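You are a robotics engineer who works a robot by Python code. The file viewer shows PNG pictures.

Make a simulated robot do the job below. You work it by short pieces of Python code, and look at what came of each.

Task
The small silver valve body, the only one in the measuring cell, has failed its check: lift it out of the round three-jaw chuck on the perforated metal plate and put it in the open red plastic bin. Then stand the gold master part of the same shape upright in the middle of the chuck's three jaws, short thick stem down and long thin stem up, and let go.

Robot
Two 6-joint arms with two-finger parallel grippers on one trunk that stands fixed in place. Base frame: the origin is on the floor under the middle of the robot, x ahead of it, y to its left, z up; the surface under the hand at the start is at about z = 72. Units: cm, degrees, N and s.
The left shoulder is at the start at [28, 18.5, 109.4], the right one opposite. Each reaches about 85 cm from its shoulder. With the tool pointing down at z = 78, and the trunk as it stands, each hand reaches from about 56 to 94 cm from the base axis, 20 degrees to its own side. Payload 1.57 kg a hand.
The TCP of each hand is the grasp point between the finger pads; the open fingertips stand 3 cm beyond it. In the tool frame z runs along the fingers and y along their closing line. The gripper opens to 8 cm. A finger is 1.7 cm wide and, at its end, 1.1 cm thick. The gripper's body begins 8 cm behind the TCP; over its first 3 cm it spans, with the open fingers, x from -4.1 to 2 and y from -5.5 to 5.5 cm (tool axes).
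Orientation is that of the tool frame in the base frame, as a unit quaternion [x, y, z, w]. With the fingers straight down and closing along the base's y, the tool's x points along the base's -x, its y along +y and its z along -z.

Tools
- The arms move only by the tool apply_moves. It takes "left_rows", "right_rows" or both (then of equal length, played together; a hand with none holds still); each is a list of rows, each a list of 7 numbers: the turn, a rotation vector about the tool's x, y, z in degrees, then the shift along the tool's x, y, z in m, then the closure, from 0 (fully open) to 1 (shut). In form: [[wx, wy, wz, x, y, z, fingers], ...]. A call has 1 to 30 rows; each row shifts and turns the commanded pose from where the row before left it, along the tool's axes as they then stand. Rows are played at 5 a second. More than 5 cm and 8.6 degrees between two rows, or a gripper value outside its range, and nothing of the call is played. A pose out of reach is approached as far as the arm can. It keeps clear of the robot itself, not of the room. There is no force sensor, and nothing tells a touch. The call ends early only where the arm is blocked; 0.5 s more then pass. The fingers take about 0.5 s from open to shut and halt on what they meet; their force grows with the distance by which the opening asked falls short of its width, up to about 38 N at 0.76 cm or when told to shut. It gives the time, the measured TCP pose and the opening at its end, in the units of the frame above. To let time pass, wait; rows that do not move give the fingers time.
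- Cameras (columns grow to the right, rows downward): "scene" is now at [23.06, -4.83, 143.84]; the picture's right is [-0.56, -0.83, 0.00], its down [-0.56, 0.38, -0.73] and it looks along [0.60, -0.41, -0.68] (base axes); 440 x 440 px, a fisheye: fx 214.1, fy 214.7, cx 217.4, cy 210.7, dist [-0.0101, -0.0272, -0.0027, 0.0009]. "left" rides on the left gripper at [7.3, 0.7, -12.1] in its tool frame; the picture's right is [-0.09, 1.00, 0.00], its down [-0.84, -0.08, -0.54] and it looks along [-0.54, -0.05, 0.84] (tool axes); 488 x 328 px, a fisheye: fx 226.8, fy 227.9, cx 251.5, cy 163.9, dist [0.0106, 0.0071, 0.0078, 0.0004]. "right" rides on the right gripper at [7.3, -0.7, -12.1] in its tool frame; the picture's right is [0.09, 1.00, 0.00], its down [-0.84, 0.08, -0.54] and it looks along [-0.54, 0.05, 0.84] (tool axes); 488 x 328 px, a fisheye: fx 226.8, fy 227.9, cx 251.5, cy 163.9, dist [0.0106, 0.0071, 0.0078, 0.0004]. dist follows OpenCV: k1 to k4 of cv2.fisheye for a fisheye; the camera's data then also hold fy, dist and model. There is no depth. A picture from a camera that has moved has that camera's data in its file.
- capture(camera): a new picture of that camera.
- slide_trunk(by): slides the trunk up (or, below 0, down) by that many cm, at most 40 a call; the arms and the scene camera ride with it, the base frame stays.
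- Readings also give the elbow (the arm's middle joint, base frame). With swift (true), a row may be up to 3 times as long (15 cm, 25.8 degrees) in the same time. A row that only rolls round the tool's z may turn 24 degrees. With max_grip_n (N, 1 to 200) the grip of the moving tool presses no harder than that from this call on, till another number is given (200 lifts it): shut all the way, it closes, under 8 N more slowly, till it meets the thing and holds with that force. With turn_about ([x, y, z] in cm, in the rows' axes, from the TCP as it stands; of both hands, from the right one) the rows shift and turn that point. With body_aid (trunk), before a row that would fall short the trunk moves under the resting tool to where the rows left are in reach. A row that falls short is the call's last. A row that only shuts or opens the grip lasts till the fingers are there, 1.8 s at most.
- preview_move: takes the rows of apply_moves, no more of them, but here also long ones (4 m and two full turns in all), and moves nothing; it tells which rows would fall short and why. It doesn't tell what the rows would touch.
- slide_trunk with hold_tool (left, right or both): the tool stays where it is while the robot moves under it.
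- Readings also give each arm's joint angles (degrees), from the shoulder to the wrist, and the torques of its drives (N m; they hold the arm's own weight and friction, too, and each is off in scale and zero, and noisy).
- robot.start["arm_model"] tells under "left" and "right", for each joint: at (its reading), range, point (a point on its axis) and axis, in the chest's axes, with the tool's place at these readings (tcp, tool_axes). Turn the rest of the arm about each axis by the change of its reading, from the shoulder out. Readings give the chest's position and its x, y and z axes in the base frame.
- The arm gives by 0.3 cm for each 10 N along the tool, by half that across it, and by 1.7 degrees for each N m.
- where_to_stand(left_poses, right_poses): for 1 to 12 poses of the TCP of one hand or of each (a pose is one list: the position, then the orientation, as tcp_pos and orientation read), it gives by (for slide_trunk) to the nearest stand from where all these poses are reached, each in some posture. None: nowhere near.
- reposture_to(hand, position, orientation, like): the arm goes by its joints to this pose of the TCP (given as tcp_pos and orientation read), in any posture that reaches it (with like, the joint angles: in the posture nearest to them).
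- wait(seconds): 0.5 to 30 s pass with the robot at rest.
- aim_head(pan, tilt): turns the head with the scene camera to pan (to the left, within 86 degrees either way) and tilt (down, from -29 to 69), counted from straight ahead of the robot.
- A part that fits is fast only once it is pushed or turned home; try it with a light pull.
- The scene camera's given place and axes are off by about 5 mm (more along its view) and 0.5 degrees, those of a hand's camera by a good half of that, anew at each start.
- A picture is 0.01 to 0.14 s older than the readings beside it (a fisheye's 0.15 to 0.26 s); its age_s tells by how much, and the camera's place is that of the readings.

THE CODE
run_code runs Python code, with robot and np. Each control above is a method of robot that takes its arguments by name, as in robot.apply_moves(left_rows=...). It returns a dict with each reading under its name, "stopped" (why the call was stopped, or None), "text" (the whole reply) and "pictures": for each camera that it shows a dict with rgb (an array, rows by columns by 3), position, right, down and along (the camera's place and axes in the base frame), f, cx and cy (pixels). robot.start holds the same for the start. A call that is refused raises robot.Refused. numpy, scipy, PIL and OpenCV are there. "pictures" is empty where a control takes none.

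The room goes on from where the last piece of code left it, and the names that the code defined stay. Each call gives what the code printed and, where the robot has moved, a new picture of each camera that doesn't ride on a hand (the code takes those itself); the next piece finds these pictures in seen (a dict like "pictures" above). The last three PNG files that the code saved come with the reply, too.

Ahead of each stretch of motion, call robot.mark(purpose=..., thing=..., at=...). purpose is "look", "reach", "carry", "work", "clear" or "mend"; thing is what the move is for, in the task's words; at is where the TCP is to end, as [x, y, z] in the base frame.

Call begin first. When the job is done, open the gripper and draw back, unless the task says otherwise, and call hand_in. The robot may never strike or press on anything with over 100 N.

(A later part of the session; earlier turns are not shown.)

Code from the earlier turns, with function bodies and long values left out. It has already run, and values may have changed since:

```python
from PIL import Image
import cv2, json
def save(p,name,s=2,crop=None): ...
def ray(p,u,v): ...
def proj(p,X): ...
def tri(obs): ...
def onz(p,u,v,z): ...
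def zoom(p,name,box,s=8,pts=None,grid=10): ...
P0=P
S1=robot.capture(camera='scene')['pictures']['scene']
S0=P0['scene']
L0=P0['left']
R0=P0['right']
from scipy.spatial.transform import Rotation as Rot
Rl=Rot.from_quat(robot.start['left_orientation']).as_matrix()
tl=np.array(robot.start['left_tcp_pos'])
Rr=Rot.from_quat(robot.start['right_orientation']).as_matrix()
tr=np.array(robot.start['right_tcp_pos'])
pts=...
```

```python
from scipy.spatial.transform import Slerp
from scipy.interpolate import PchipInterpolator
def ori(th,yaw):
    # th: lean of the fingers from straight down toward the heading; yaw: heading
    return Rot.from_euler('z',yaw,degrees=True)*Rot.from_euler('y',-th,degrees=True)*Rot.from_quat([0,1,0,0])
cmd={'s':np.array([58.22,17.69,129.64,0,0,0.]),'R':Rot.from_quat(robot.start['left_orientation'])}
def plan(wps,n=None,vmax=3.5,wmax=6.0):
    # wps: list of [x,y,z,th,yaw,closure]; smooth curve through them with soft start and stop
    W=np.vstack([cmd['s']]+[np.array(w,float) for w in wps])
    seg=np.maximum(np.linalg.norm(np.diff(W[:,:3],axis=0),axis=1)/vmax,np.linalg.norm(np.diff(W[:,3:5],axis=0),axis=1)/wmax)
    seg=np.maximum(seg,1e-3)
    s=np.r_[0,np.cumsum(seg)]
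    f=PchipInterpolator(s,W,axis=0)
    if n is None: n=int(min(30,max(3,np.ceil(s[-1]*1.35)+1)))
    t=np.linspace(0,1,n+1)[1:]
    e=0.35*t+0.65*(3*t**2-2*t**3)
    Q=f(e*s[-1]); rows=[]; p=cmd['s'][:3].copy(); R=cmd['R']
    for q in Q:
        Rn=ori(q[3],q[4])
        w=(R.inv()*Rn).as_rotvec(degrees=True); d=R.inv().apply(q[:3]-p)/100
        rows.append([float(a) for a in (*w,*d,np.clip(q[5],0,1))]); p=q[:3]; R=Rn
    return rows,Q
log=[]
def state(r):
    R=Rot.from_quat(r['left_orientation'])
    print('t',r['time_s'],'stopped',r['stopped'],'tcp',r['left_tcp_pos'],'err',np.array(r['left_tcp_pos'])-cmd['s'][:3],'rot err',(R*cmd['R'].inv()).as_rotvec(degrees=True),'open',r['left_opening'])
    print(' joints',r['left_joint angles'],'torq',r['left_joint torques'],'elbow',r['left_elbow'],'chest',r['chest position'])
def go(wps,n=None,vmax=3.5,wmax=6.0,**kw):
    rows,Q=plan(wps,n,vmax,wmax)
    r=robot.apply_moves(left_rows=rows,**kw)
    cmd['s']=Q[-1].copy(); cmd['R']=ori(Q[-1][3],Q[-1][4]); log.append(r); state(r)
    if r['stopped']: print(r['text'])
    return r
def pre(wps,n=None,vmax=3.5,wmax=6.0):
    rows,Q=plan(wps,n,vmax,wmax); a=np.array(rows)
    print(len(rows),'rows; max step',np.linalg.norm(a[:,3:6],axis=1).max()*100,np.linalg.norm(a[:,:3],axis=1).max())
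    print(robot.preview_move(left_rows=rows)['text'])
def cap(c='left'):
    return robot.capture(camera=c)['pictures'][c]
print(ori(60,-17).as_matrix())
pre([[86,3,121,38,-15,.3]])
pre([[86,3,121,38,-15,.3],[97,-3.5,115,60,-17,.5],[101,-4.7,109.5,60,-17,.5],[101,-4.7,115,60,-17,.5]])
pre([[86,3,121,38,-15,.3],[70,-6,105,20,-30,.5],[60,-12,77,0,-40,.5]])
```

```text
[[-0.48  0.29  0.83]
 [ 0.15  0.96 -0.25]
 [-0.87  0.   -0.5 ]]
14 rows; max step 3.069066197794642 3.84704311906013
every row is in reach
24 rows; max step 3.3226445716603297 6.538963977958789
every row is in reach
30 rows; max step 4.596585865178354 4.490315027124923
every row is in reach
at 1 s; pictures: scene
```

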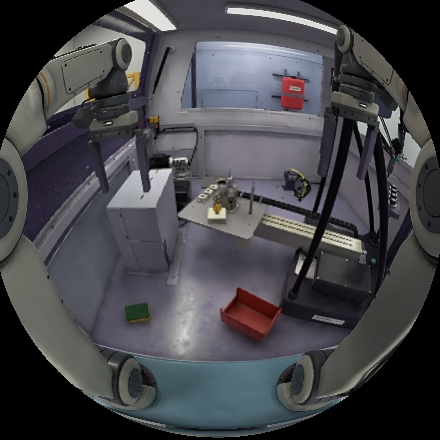

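```python
robot.mark(purpose="reach",thing="silver valve body",at=[88,1.5,119])
r=go([[88,1.5,119,39,-15,.3]])
L1=cap(); S2=cap('scene')
save(L1,'left.png',2)
u,v=proj(L1,[102,-5,105])[0].astype(int); zoom(L1,'a.png',(u-50,v-50,u+50,v+50),10)
u,v=proj(L1,[93.7,-.2,99.5])[0].astype(int); zoom(L1,'b.png',(u-45,max(v-45,0),u+45,v+45),10)
```

```text
t 5.3 stopped None tcp [87.99, 1.6, 119.25] err [-0.01  0.1   0.25] rot err [-0.32  0.16  0.13] open 5.61
 joints [-15.9, 28.5, 0.0, 68.1, -0.7, 44.4, 1.5] torq [-0.18, -13.83, 0.14, -5.59, 0.01, -0.79, 0.07] elbow [46.09, 13.38, 136.7] chest [27.92, -0.02, 109.46]
at 5 s; pictures: scene, left.png, a.png, b.png
```

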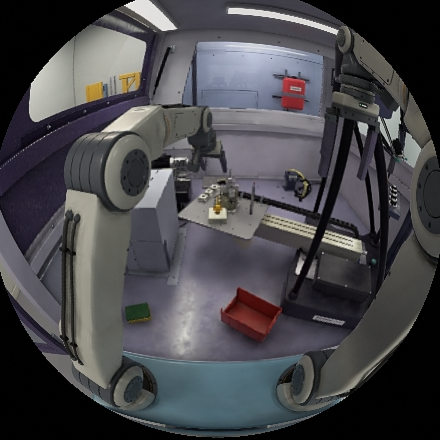

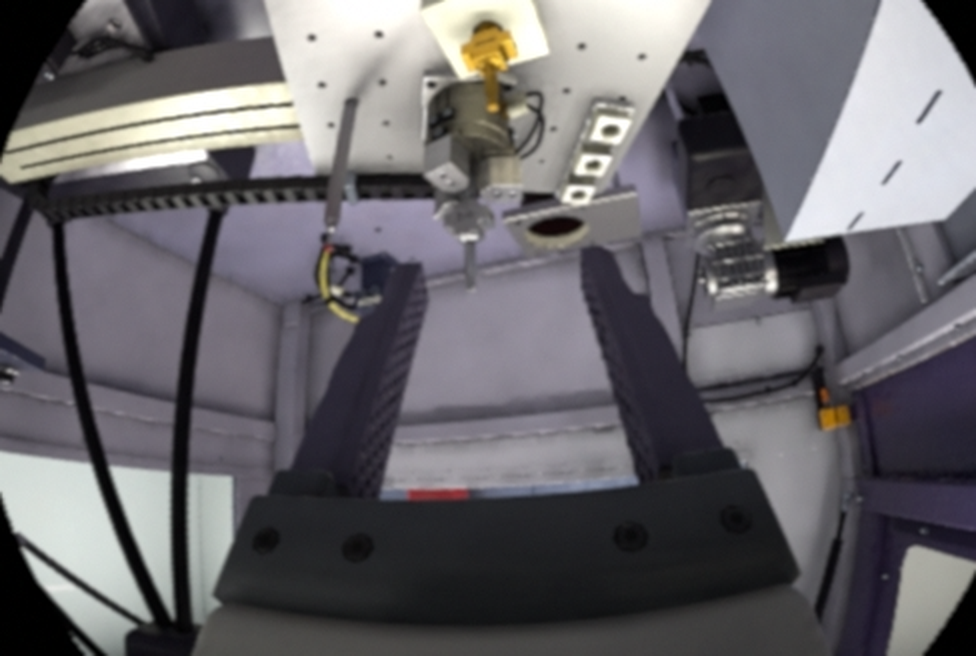

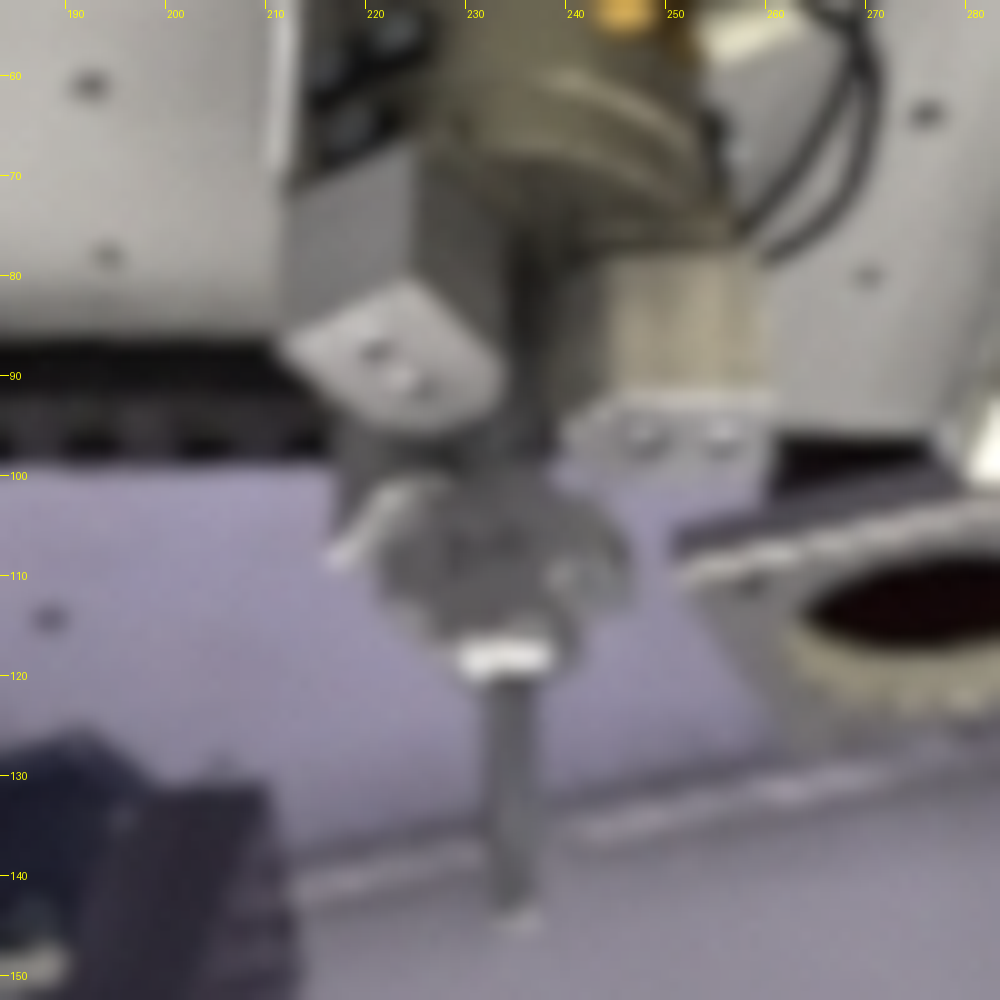

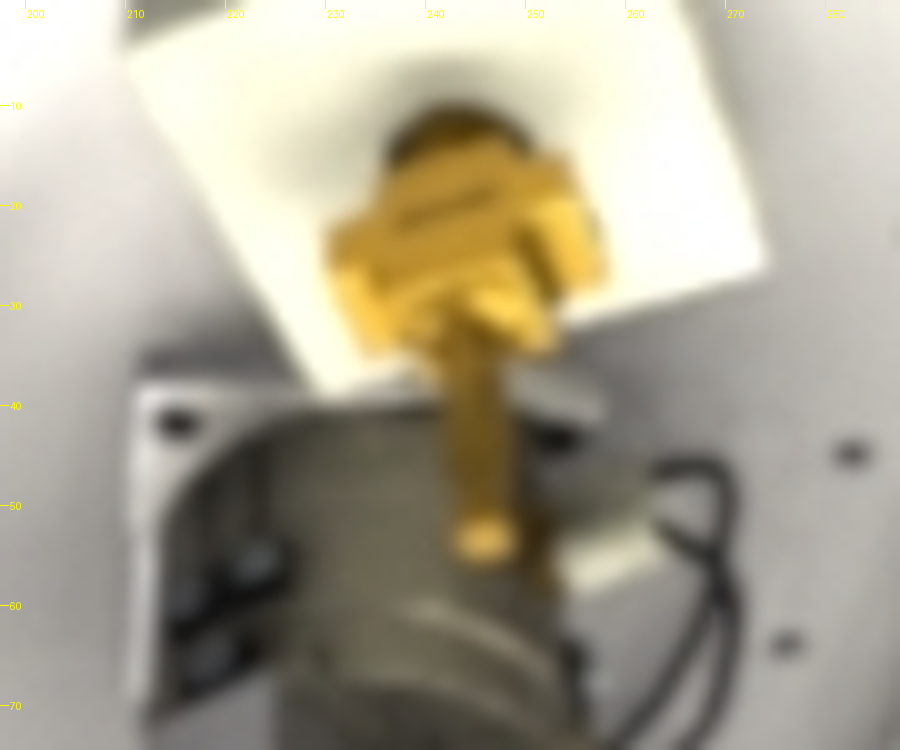

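```python
print({k:v for k,v in L1.items() if k!='rgb'})
print('silver tip',tri([(S0,100.7,156),(S1,229.3,168.7),(L1,235,144.7)]))
print('silver collar',tri([(S0,103,165),(S1,229.3,178),(L1,234,118.5)]))
print('gold tip',tri([(S0,96.5,186),(S1,216.5,195.5),(L0,194,230),(R0,317.5,220),(L1,245.8,53.3)]))
print('gold tip L',tri([(L0,194,230),(L1,245.8,53.3)]))
print('near jaw top',tri([(S0,108.5,174.5),(S1,230.7,189.5),(R0,293.5,230),(L1,223,89)]))
print('near jaw top L',tri([(L0,180.5,241),(L1,223,89)]))
print('block BL',tri([(L0,214,217),(L1,274.5,26)]))
print('post top',tri([(S0,126,158.5),(S1,253,182.5),(L1,164,124)]))
def avg(c='left',n=6):
    ps=[cap(c) for _ in range(n)]; p=dict(ps[-1]); p['rgb']=np.mean([q['rgb'].astype(float) for q in ps],0).round().astype(np.uint8); return p
def zoomf(p,name,box,s=8,pts=None,sharp=True,gain=None):
    # shown turned by 180 degrees, so that up is up; ticks give the original pixel numbers
    from PIL import ImageDraw
    x0,y0,x1,y1=box
    a=p['rgb'].astype(np.float32)
    if sharp: a=a+1.2*(a-cv2.GaussianBlur(a,(0,0),1.5))
    if gain: a=(a-gain[0])*255/(gain[1]-gain[0])
    im=Image.fromarray(np.clip(a,0,255).astype(np.uint8)).crop(box).resize(((x1-x0)*s,(y1-y0)*s),Image.BICUBIC).rotate(180)
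    d=ImageDraw.Draw(im); W,H=im.size
    for x in range((x0//10+1)*10,x1,10):
        X=W-(x-x0+.5)*s; d.line([X,0,X,8],fill=(255,255,0)); d.text((X+2,8),str(x),fill=(255,255,0))
    for y in range((y0//10+1)*10,y1,10):
        Y=H-(y-y0+.5)*s; d.line([0,Y,8,Y],fill=(255,255,0)); d.text((10,Y-5),str(y),fill=(255,255,0))
    if pts is not None:
        for u,v in pts:
            X=W-(u-x0+.5)*s;Y=H-(v-y0+.5)*s; d.ellipse([X-1.5,Y-1.5,X+1.5,Y+1.5],fill=(255,0,0))
    im.save(name)
L1=avg()
zoomf(L1,'a.png',(180,0,300,155),7)
```

```text
{'position': array([ 75.37,   5.82, 124.03]), 'right': array([0.32, 0.94, 0.05]), 'down': array([ 0.28, -0.15,  0.95]), 'along': array([ 0.9 , -0.29, -0.31]), 'f': 226.8, 'cx': 251.5, 'cy': 163.9, 'fy': 227.9, 'dist': array([0.01, 0.01, 0.01, 0.  ]), 'model': 'fisheye', 'age_s': 0.159}
silver tip (array([102.11,  -5.02, 111.27]), [array([-1. , -0.4]), array([ 1. , -0.1]), array([ 0.3, -2.4])])
silver collar (array([102.06,  -5.  , 107.22]), [array([-0.5, -0.4]), array([ 0.7, -0. ]), array([ 0.5, -1.8])])
gold tip (array([ 93.69,  -0.09, 103.94]), [array([-0.4,  0.3]), array([1.3, 0.2]), array([ 0.5, -0.8]), array([0.6, 1.6]), array([-0.5, -0.8])])
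gold tip L (array([ 92.85,   0.21, 104.99]), [array([0.1, 0.1]), array([-0.2, -0.1])])
near jaw top (array([ 99.51,  -5.79, 103.18]), [array([-0.5,  0.8]), array([1.3, 0.4]), array([0.7, 2.5]), array([-0.7, -2.5])])
near jaw top L (array([ 99.89,  -6.05, 103.17]), [array([0.5, 0.5]), array([-1.2, -0.7])])
block BL (array([96.6 ,  3.61, 96.83]), [array([-0.1, -0.1]), array([0.3, 0.2])])
post top (array([ 97.19, -13.94, 108.2 ]), [array([-0.7,  0.6]), array([ 1.1, -0.9]), array([ 0.3, -1.8])])
at 5 s; pictures: a.png
```

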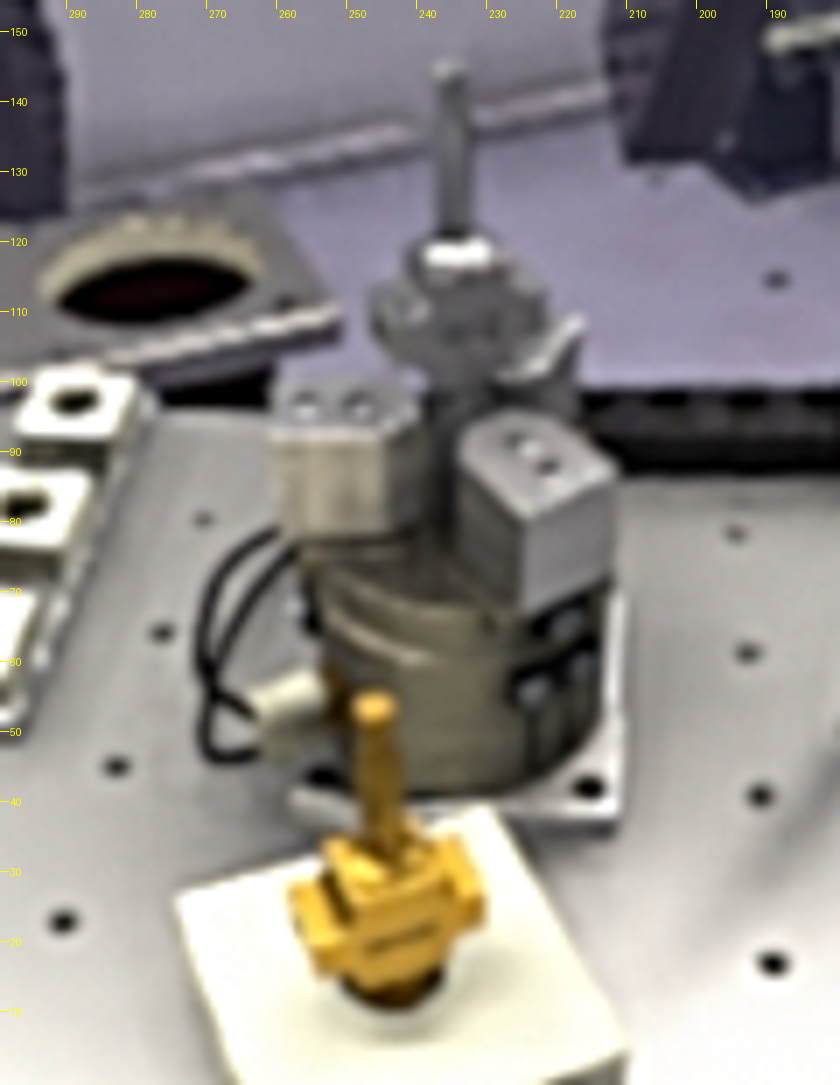

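```python
robot.mark(purpose="reach",thing="silver valve body",at=[95.5,-3.0,113.6])
r=go([[95.5,-3.0,113.6,60,-17,.5]],vmax=2.5,wmax=4.5)
L2=avg()
print({k:v for k,v in L2.items() if k!='rgb'})
save(L2,'left.png',2)
pts=proj(L2,[[102.1,-5,111.4],[102.1,-5,107.3]]); print(pts)
u,v=pts[1].astype(int); zoomf(L2,'a.png',(u-55,v-75,u+55,v+55),8,pts=pts)
```

```text
t 7.7 stopped None tcp [95.55, -2.93, 113.6] err [0.05 0.07 0.  ] rot err [-0.12  0.36  0.04] open 3.98
 joints [-17.8, 38.3, 0.0, 74.6, -3.7, 7.3, 4.2] torq [0.17, -16.29, 0.06, -5.9, 0.1, -0.9, -0.01] elbow [49.79, 11.26, 132.93] chest [27.92, -0.02, 109.47]
{'position': array([ 82.19,   2.03, 113.38]), 'right': array([0.34, 0.94, 0.07]), 'down': array([-0.07, -0.05,  1.  ]), 'along': array([ 0.94, -0.34,  0.04]), 'f': 226.8, 'cx': 251.5, 'cy': 163.9, 'fy': 227.9, 'dist': array([0.01, 0.01, 0.01, 0.  ]), 'model': 'fisheye', 'age_s': 0.163}
[[250.84 132.3 ]
 [247.66  89.75]]
at 8 s; pictures: scene, left.png, a.png
```

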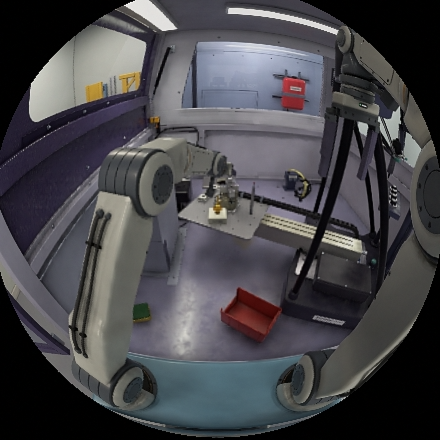

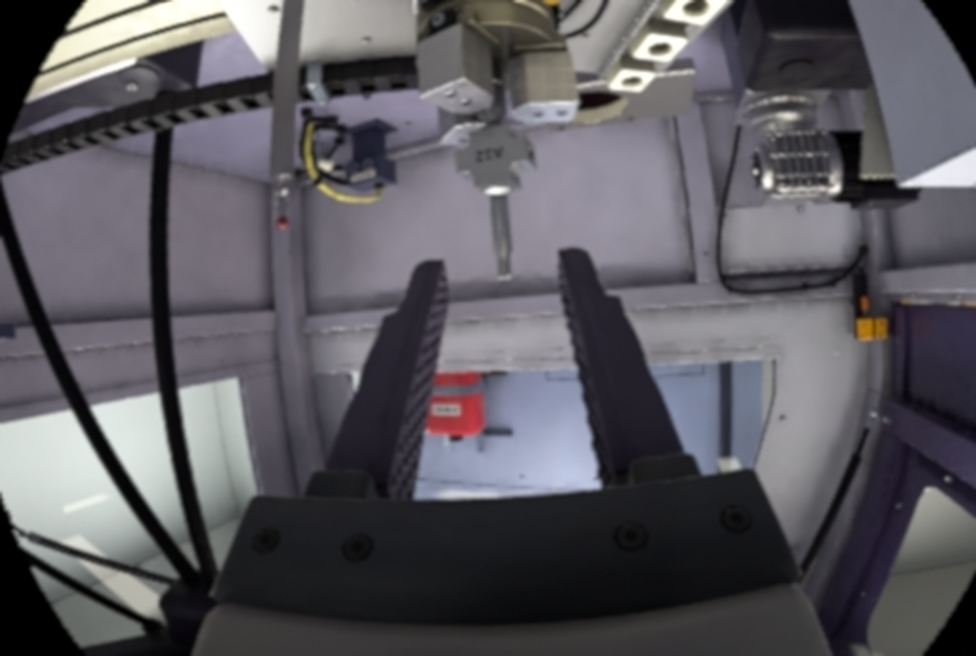

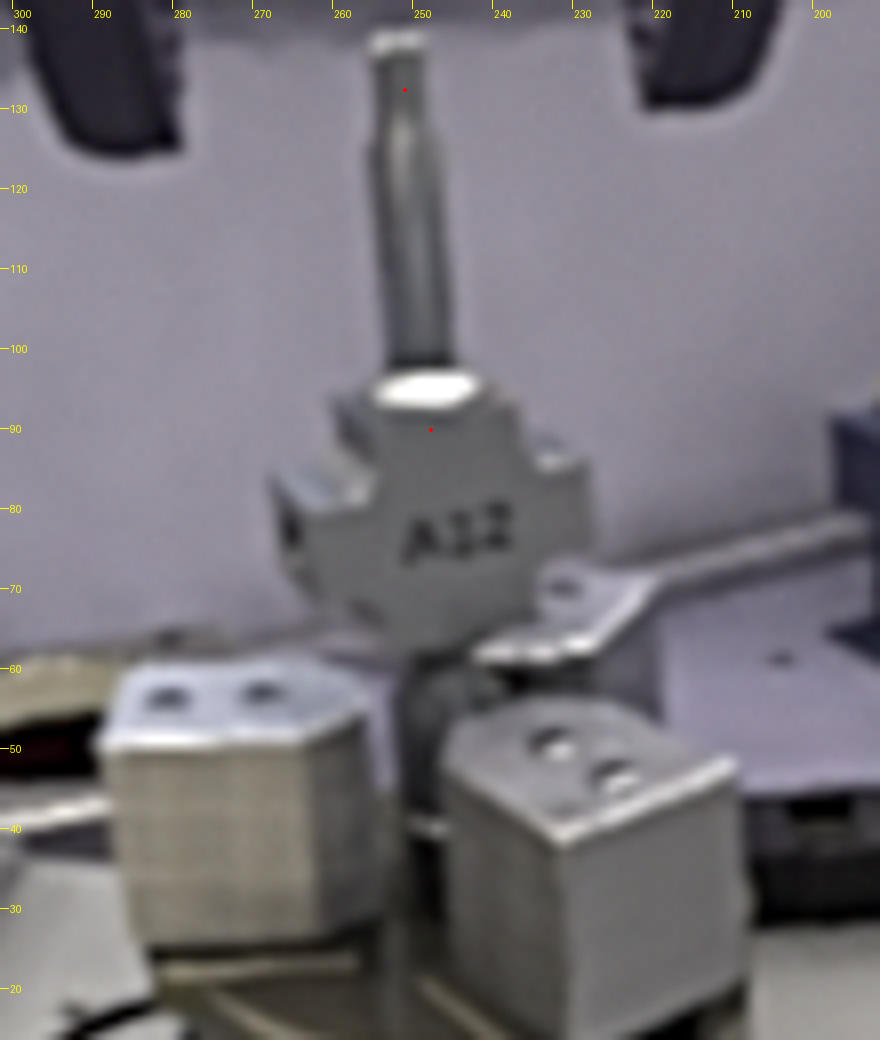

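```python
print('tip',tri([(L1,235,144.7),(L2,251.9,138.4)]))
print('collar',tri([(L1,234,119),(L2,248.7,96)]))
print('Ljaw h1',tri([(L1,255.5,96.4),(L2,280.3,56.3)]))
print('Ljaw h2',tri([(L1,247.7,96.2),(L2,268.5,57)]))
print('Njaw h out',tri([(L1,221,87.7),(L2,224.7,46.7)]))
print('Njaw corner',tri([(L1,224,80.3),(L2,231,38.5)]))
print('Njaw corner2',tri([(L1,211,87),(L2,209,47.5)]))
print('post top',tri([(L1,164,124),(L2,141,111.3)]))
def toolpts(r,Q):
    R=Rot.from_quat(r['left_orientation']); return np.array(r['left_tcp_pos'])+R.apply(np.array(Q,float))
h=r['left_opening']/2
Q=[[.85,h,3],[.85,-h,3],[-.85,h,3],[-.85,-h,3],[.85,h+1.1,3],[.85,-h-1.1,3],[0,0,0],[0,0,1]]
pts=proj(L2,toolpts(r,Q));print(pts)
zoomf(L2,'a.png',(180,100,320,200),7,pts=pts,gain=(0,160))
zoomf(L2,'b.png',(200,0,300,100),10,gain=(20,200))
```

```text
tip (array([101.2 ,  -4.66, 112.04]), [array([ 0.2, -0.1]), array([-0.3,  0.1])])
collar (array([100.98,  -4.6 , 108.24]), [array([ 0.3, -0.1]), array([-0.5,  0.1])])
Ljaw h1 (array([102.1 ,  -1.57, 104.51]), [array([ 0.3, -0.1]), array([-0.4,  0.2])])
Ljaw h2 (array([101.33,  -2.52, 104.72]), [array([ 0.3, -0.1]), array([-0.4,  0.2])])
Njaw h out (array([ 98.66,  -5.57, 104.07]), [array([ 0., -0.]), array([-0.1,  0. ])])
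Njaw corner (array([ 96.85,  -4.22, 104.52]), [array([ 0.3, -0.1]), array([-0.6,  0.1])])
Njaw corner2 (array([ 97.69,  -6.61, 104.26]), [array([ 0.3, -0. ]), array([-0.5,  0. ])])
post top (array([ 96.93, -13.74, 108.66]), [array([-0.1, -0.1]), array([0.2, 0. ])])
[[275.72 123.61]
 [221.37 128.21]
 [276.63 144.28]
 [224.76 148.42]
 [290.72 122.59]
 [206.87 129.68]
 [249.03 157.33]
 [249.2  149.49]]
at 8 s; pictures: a.png, b.png
```

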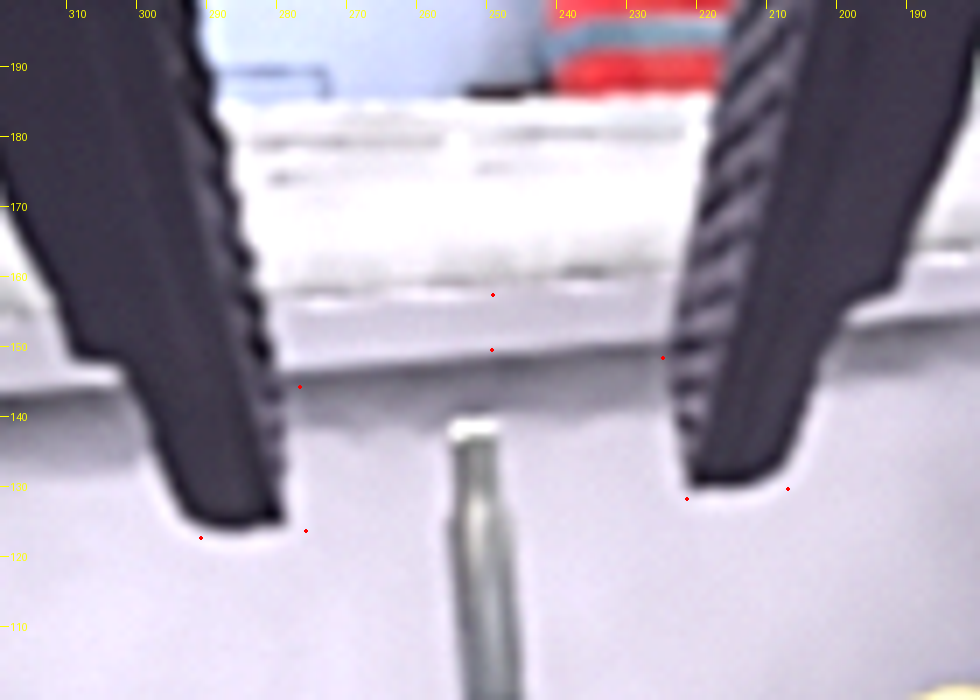

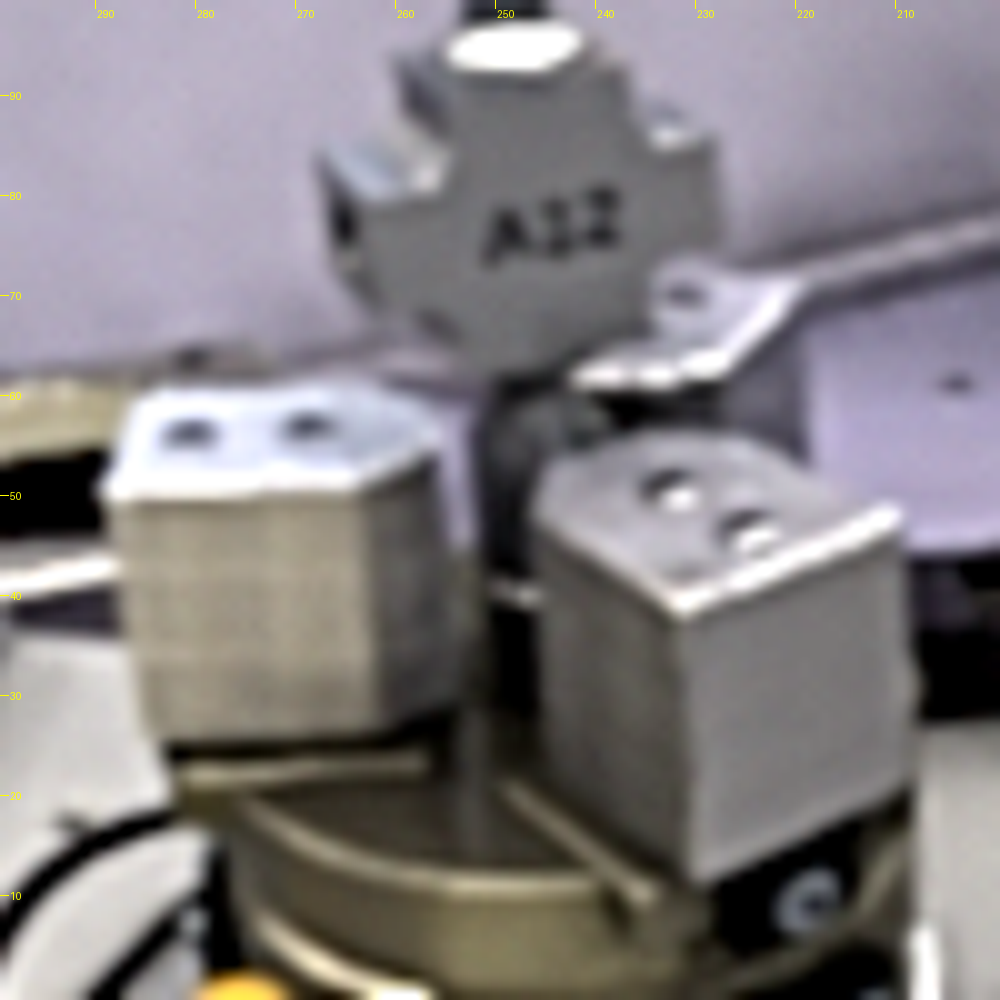

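```python
r2=r
robot.mark(purpose="reach",thing="silver valve body",at=[100.29,-4.55,110.7])
r=go([[100.27,-4.56,110.7,60,-17,.68]],vmax=1.2)
r3=r
L3=avg()
save(L3,'left.png',2)
pts=proj(L3,[[101.2,-4.66,112.04],[100.98,-4.6,108.24],[102.1,-1.57,104.51],[98.66,-5.57,104.07]]); print(pts)
zoomf(L3,'a.png',(185,0,315,190),6,pts=pts,gain=(10,210))
```

```text
t 10.1 stopped None tcp [100.29, -4.58, 110.72] err [ 0.02 -0.02  0.02] rot err [-0.12  0.36  0.04] open 2.55
 joints [-17.9, 50.6, 0.0, 57.2, -2.7, 12.5, 3.3] torq [-0.45, -18.77, 0.17, -6.28, -0.08, -0.9, 0.06] elbow [54.08, 10.25, 127.4] chest [27.92, -0.02, 109.46]
[[252.65 178.08]
 [248.05 120.53]
 [290.73  65.22]
 [215.08  52.56]]
at 10 s; pictures: scene, left.png, a.png
```

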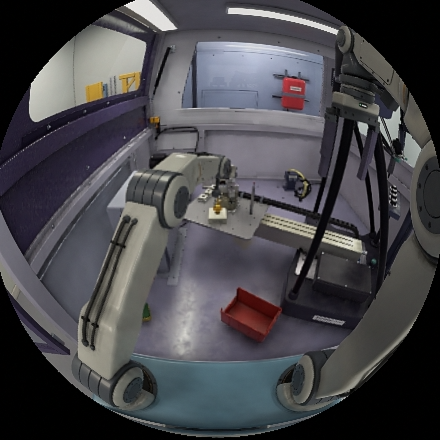

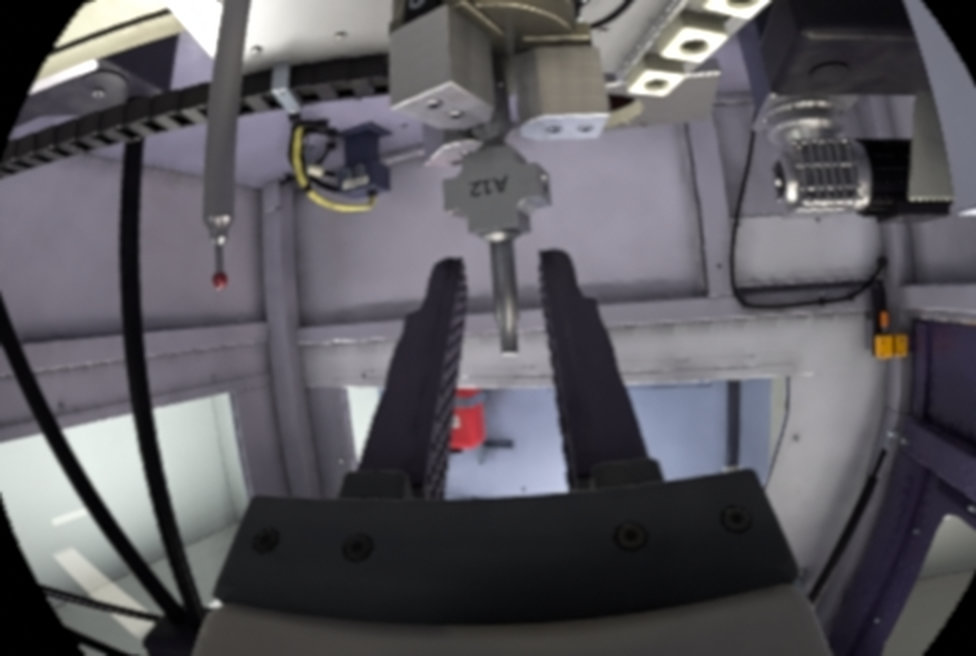

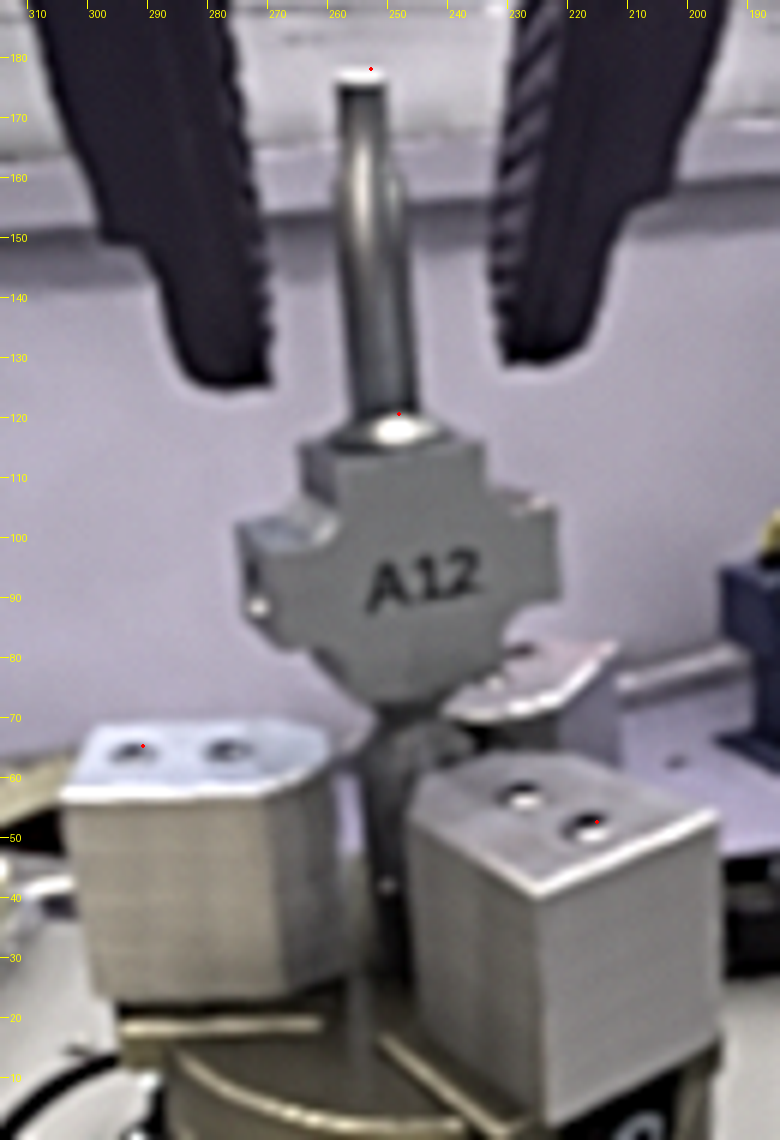

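```python
print('tip',tri([(L1,235,144.7),(L2,251.9,138.4),(L3,254.3,176.5)]))
print('tip23',tri([(L2,251.9,138.4),(L3,254.3,176.5)]))
print('Ljaw h1',tri([(L1,255.5,96.4),(L2,280.3,56.3),(L3,292.3,64.2)]))
print('Ljaw h2',tri([(L1,247.7,96.2),(L2,268.5,57),(L3,276,64.5)]))
print('Njaw h out',tri([(L1,221,87.7),(L2,224.7,46.7),(L3,216.5,51.5)]))
print('Njaw corner',tri([(L1,224,80.3),(L2,231,38.5),(L3,224.5,40.3)]))
print('post top',tri([(L1,164,124),(L2,141,111.3),(L3,109.6,139.8)]))
zoomf(L3,'a.png',(190,0,310,100),9,gain=(10,190))
zoomf(L3,'b.png',(215,5,285,85),13,gain=(10,120),sharp=False)
zoomf(L3,'c.png',(210,90,290,190),10,gain=(10,210),sharp=False)
```

```text
tip (array([101.35,  -4.67, 111.99]), [array([0.6, 0. ]), array([ 0. , -0.4]), array([-1.1,  0.6])])
tip23 (array([101.77,  -4.78, 112.  ]), [array([ 0.5, -0. ]), array([-0.6,  0. ])])
Ljaw h1 (array([102.09,  -1.53, 104.5 ]), [array([ 0.5, -0.3]), array([-0. , -0.1]), array([-1. ,  0.8])])
Ljaw h2 (array([101.5 ,  -2.54, 104.59]), [array([ 0.5, -0.2]), array([-0.2, -0.4]), array([-0.8,  1. ])])
Njaw h out (array([ 98.84,  -5.63, 103.94]), [array([0.3, 0.1]), array([ 0.2, -0.4]), array([-0.9,  0.4])])
Njaw corner (array([ 97.  ,  -4.23, 104.41]), [array([ 0.7, -0. ]), array([-0. , -0.2]), array([-1.8,  0.5])])
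post top (array([ 97.04, -13.83, 108.6 ]), [array([-0.1,  0. ]), array([ 0.2, -0.3]), array([-0. ,  0.3])])
at 10 s; pictures: a.png, b.png, c.png
```

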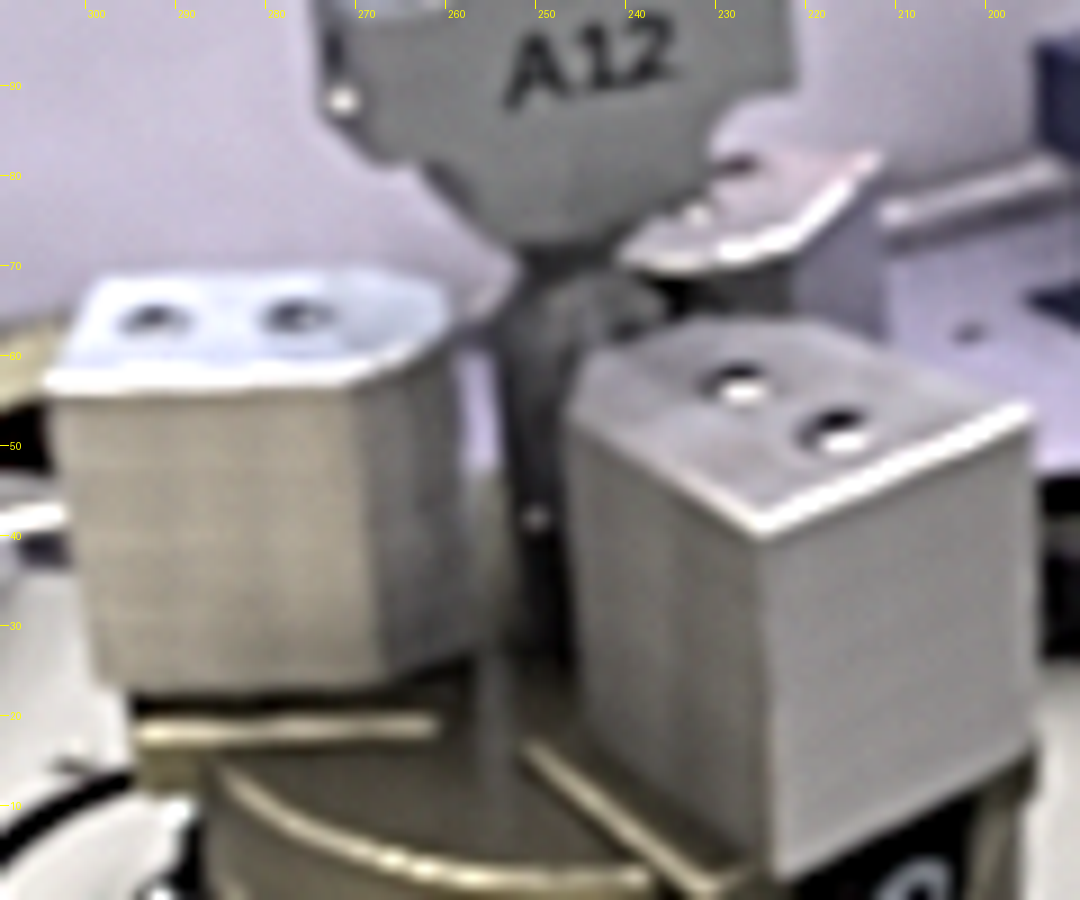

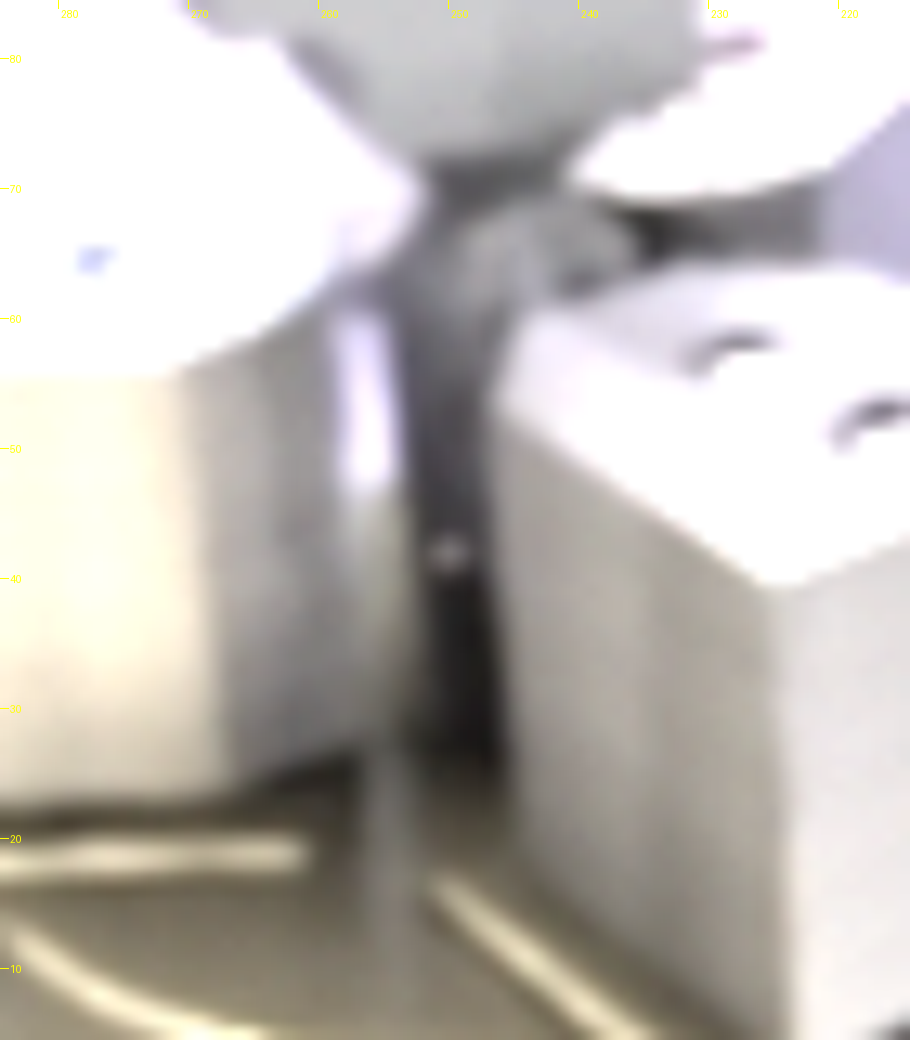

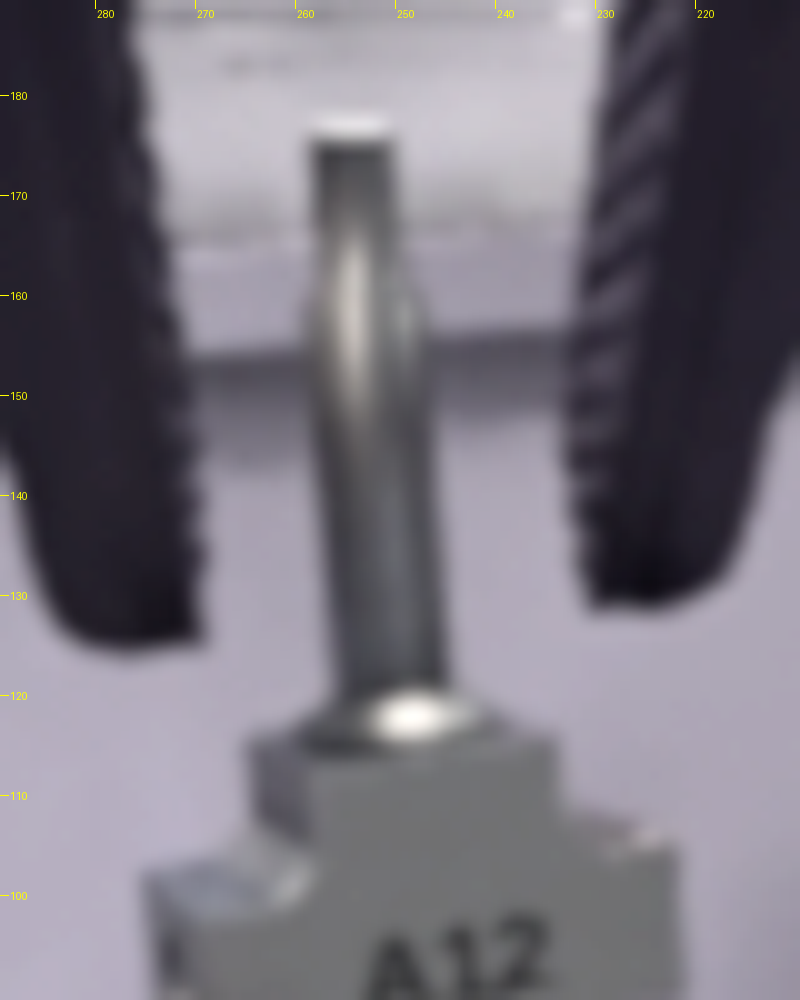

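```python
robot.mark(purpose="reach",thing="silver valve body",at=[100.29,-4.58,110.7])
r=robot.apply_moves(left_rows=[[0,0,0,0,0,0,1.0]],max_grip_n=30)
cmd['s'][5]=1.0; state(r); r4=r
L4=avg()
zoomf(L4,'a.png',(185,0,315,190),6,gain=(10,210))
```

```text
t 11.1 stopped None tcp [100.29, -4.6, 110.73] err [ 0.02 -0.04  0.03] rot err [-0.12  0.36  0.04] open 0.73
 joints [-17.9, 50.6, 0.0, 57.1, -2.8, 12.6, 3.4] torq [-0.11, -17.84, 0.13, -6.17, -0.02, -0.83, 0.05] elbow [54.08, 10.25, 127.4] chest [27.92, -0.02, 109.47]
at 11 s; pictures: scene, a.png
```

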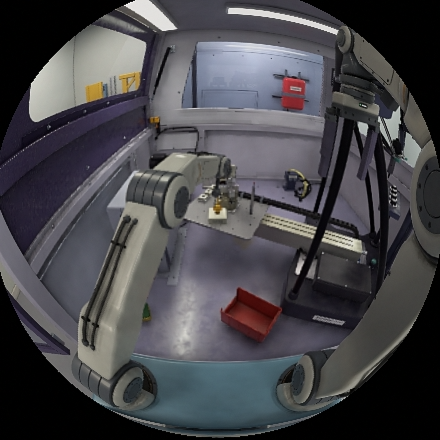

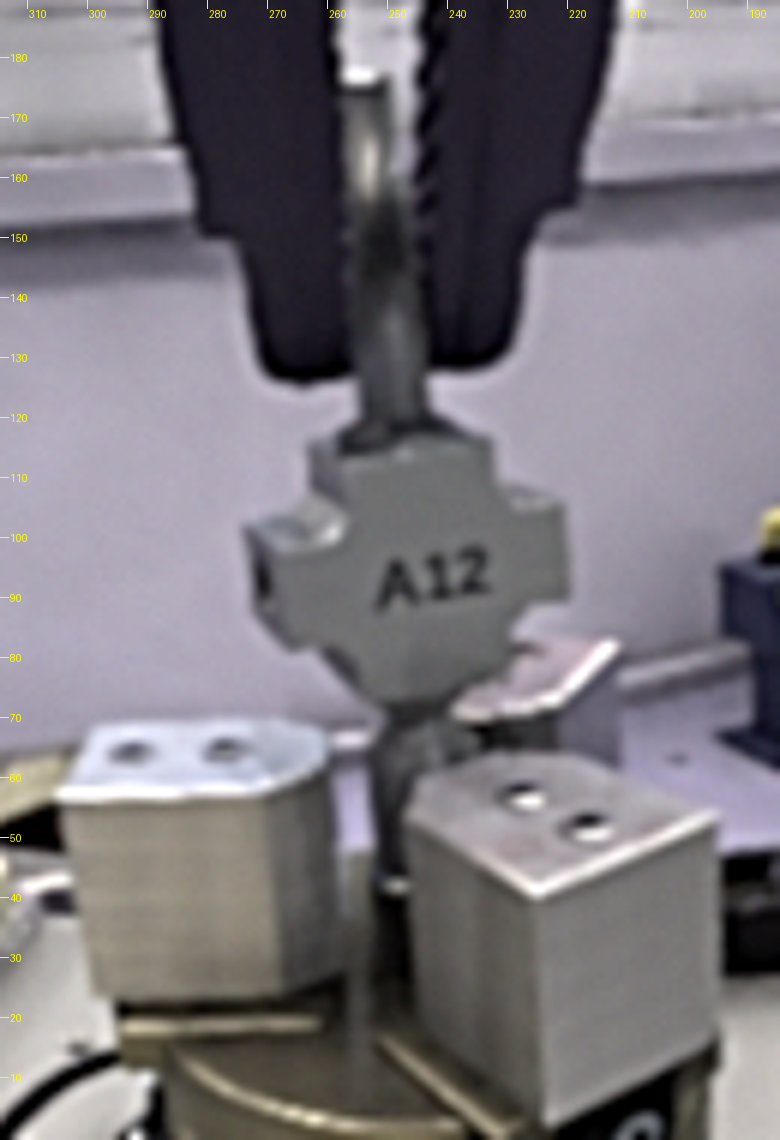

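```python
robot.mark(purpose="carry",thing="silver valve body",at=[100.27,-4.56,115.5])
r=go([[100.27,-4.56,115.5,60,-17,1]],vmax=1.0); r5=r
L5=avg()
save(L5,'left.png',2)
zoomf(L5,'a.png',(185,0,315,190),6,gain=(10,210))
zoomf(L5,'b.png',(195,0,305,85),9,gain=(10,210))
```

```text
t 13.1 stopped None tcp [100.36, -4.57, 115.4] err [ 0.09 -0.01 -0.1 ] rot err [-0.12  0.36  0.04] open 0.73
 joints [-17.8, 49.3, 0.0, 50.3, -1.6, 20.8, 2.1] torq [-0.37, -18.07, 0.11, -6.53, 0.01, -0.98, 0.03] elbow [53.91, 10.09, 128.42] chest [27.92, -0.02, 109.46]
at 13 s; pictures: scene, left.png, a.png, b.png
```

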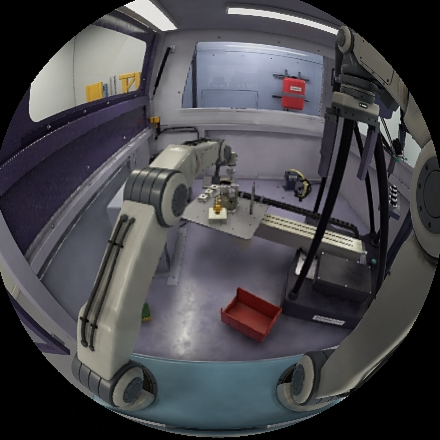

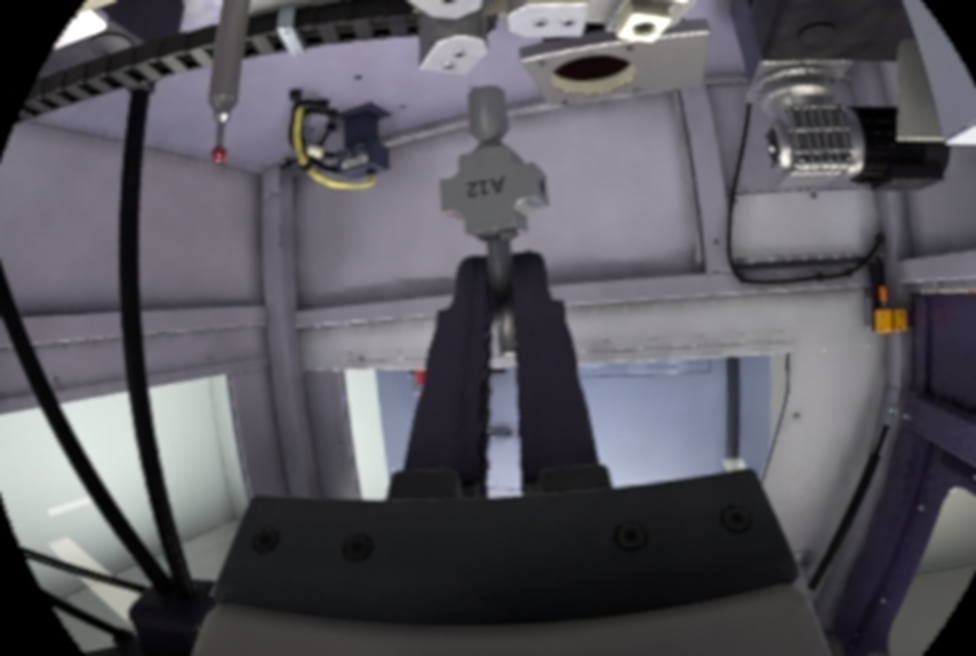

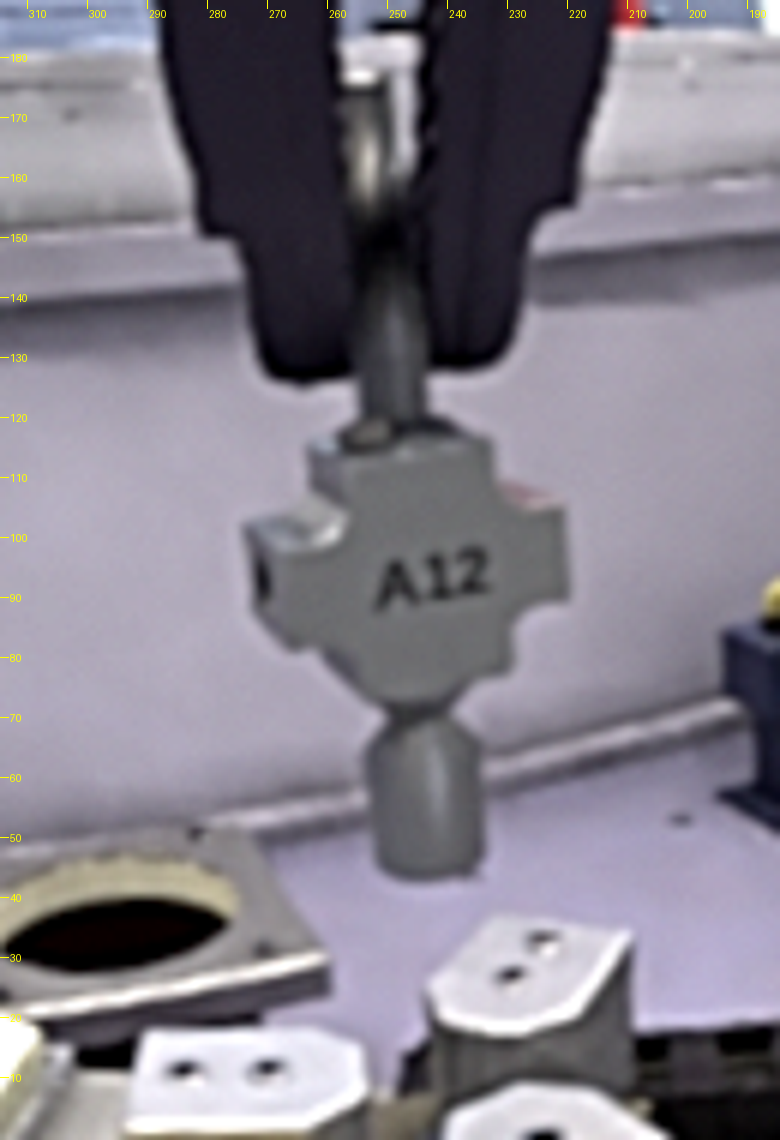

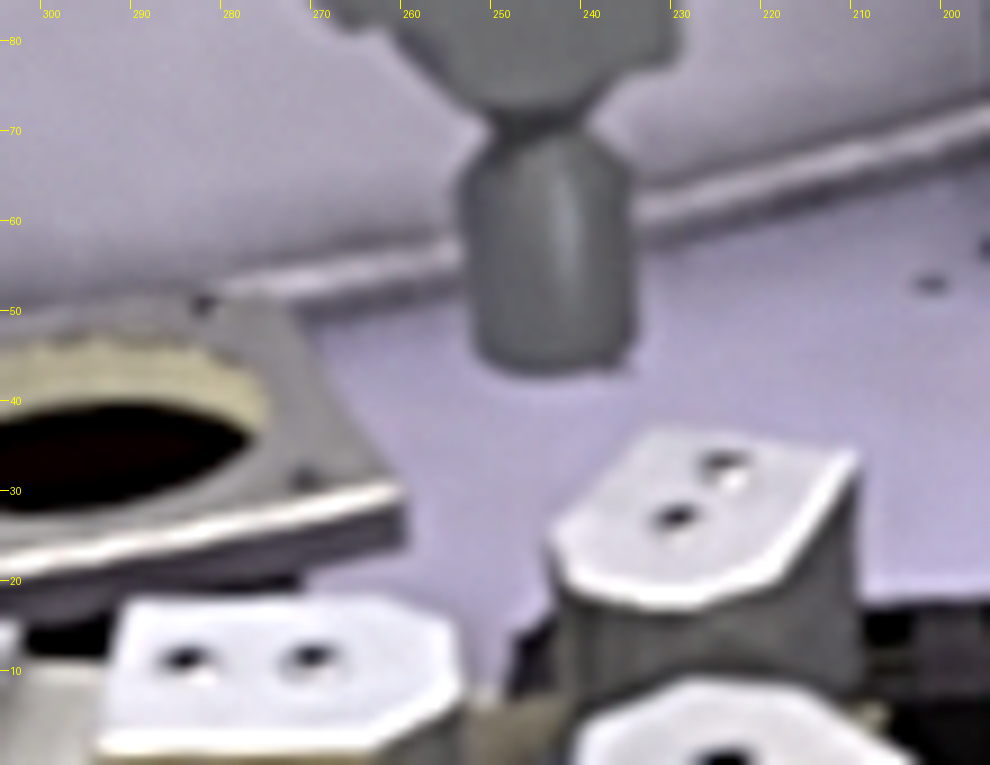

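```python
w=[[90,-4.5,116,48,-12,1],[74,-7,106,20,14,1],[62,-10.2,89,-5,42,1]]
rows,Q=plan(w,vmax=3.6,wmax=6)
a=np.array(rows);print(len(rows),np.linalg.norm(a[:,3:6],axis=1).max()*100,np.linalg.norm(a[:,:3],axis=1).max())
pv=robot.preview_move(left_rows=rows)['text'];print(pv)
if 'every row' in pv:
    robot.mark(purpose="carry",thing="silver valve body to the red bin",at=[62,-10.2,89])
    r=go(w,vmax=3.6,wmax=6); r6=r
    L6=avg(); S6=cap('scene')
    B=[[49.96,-15.54,80.28],[59.22,-22.06,81.17],[69.26,-7.79,80.9],[60.52,-1.45,80.44]]
    print(proj(L6,B))
    zoom(L6,'a.png',(100,0,400,250),4,pts=proj(L6,B),grid=20)
```

```text
22 2.9599084725393014 5.978826552974377
every row is in reach
t 17.8 stopped None tcp [61.99, -10.15, 89.24] err [-0.01  0.05  0.24] rot err [-0.1   0.12 -0.12] open 0.03
 joints [-37.5, 40.2, 0.0, 101.4, 7.8, 39.7, 73.4] torq [0.2, -14.02, 0.09, -3.54, 0.16, -0.08, 0.08] elbow [46.97, 3.92, 132.12] chest [27.92, -0.03, 109.47]
[[283.24 -16.72]
 [163.42  23.79]
 [228.79 182.13]
 [323.83 154.4 ]]
at 18 s; pictures: scene, a.png
```

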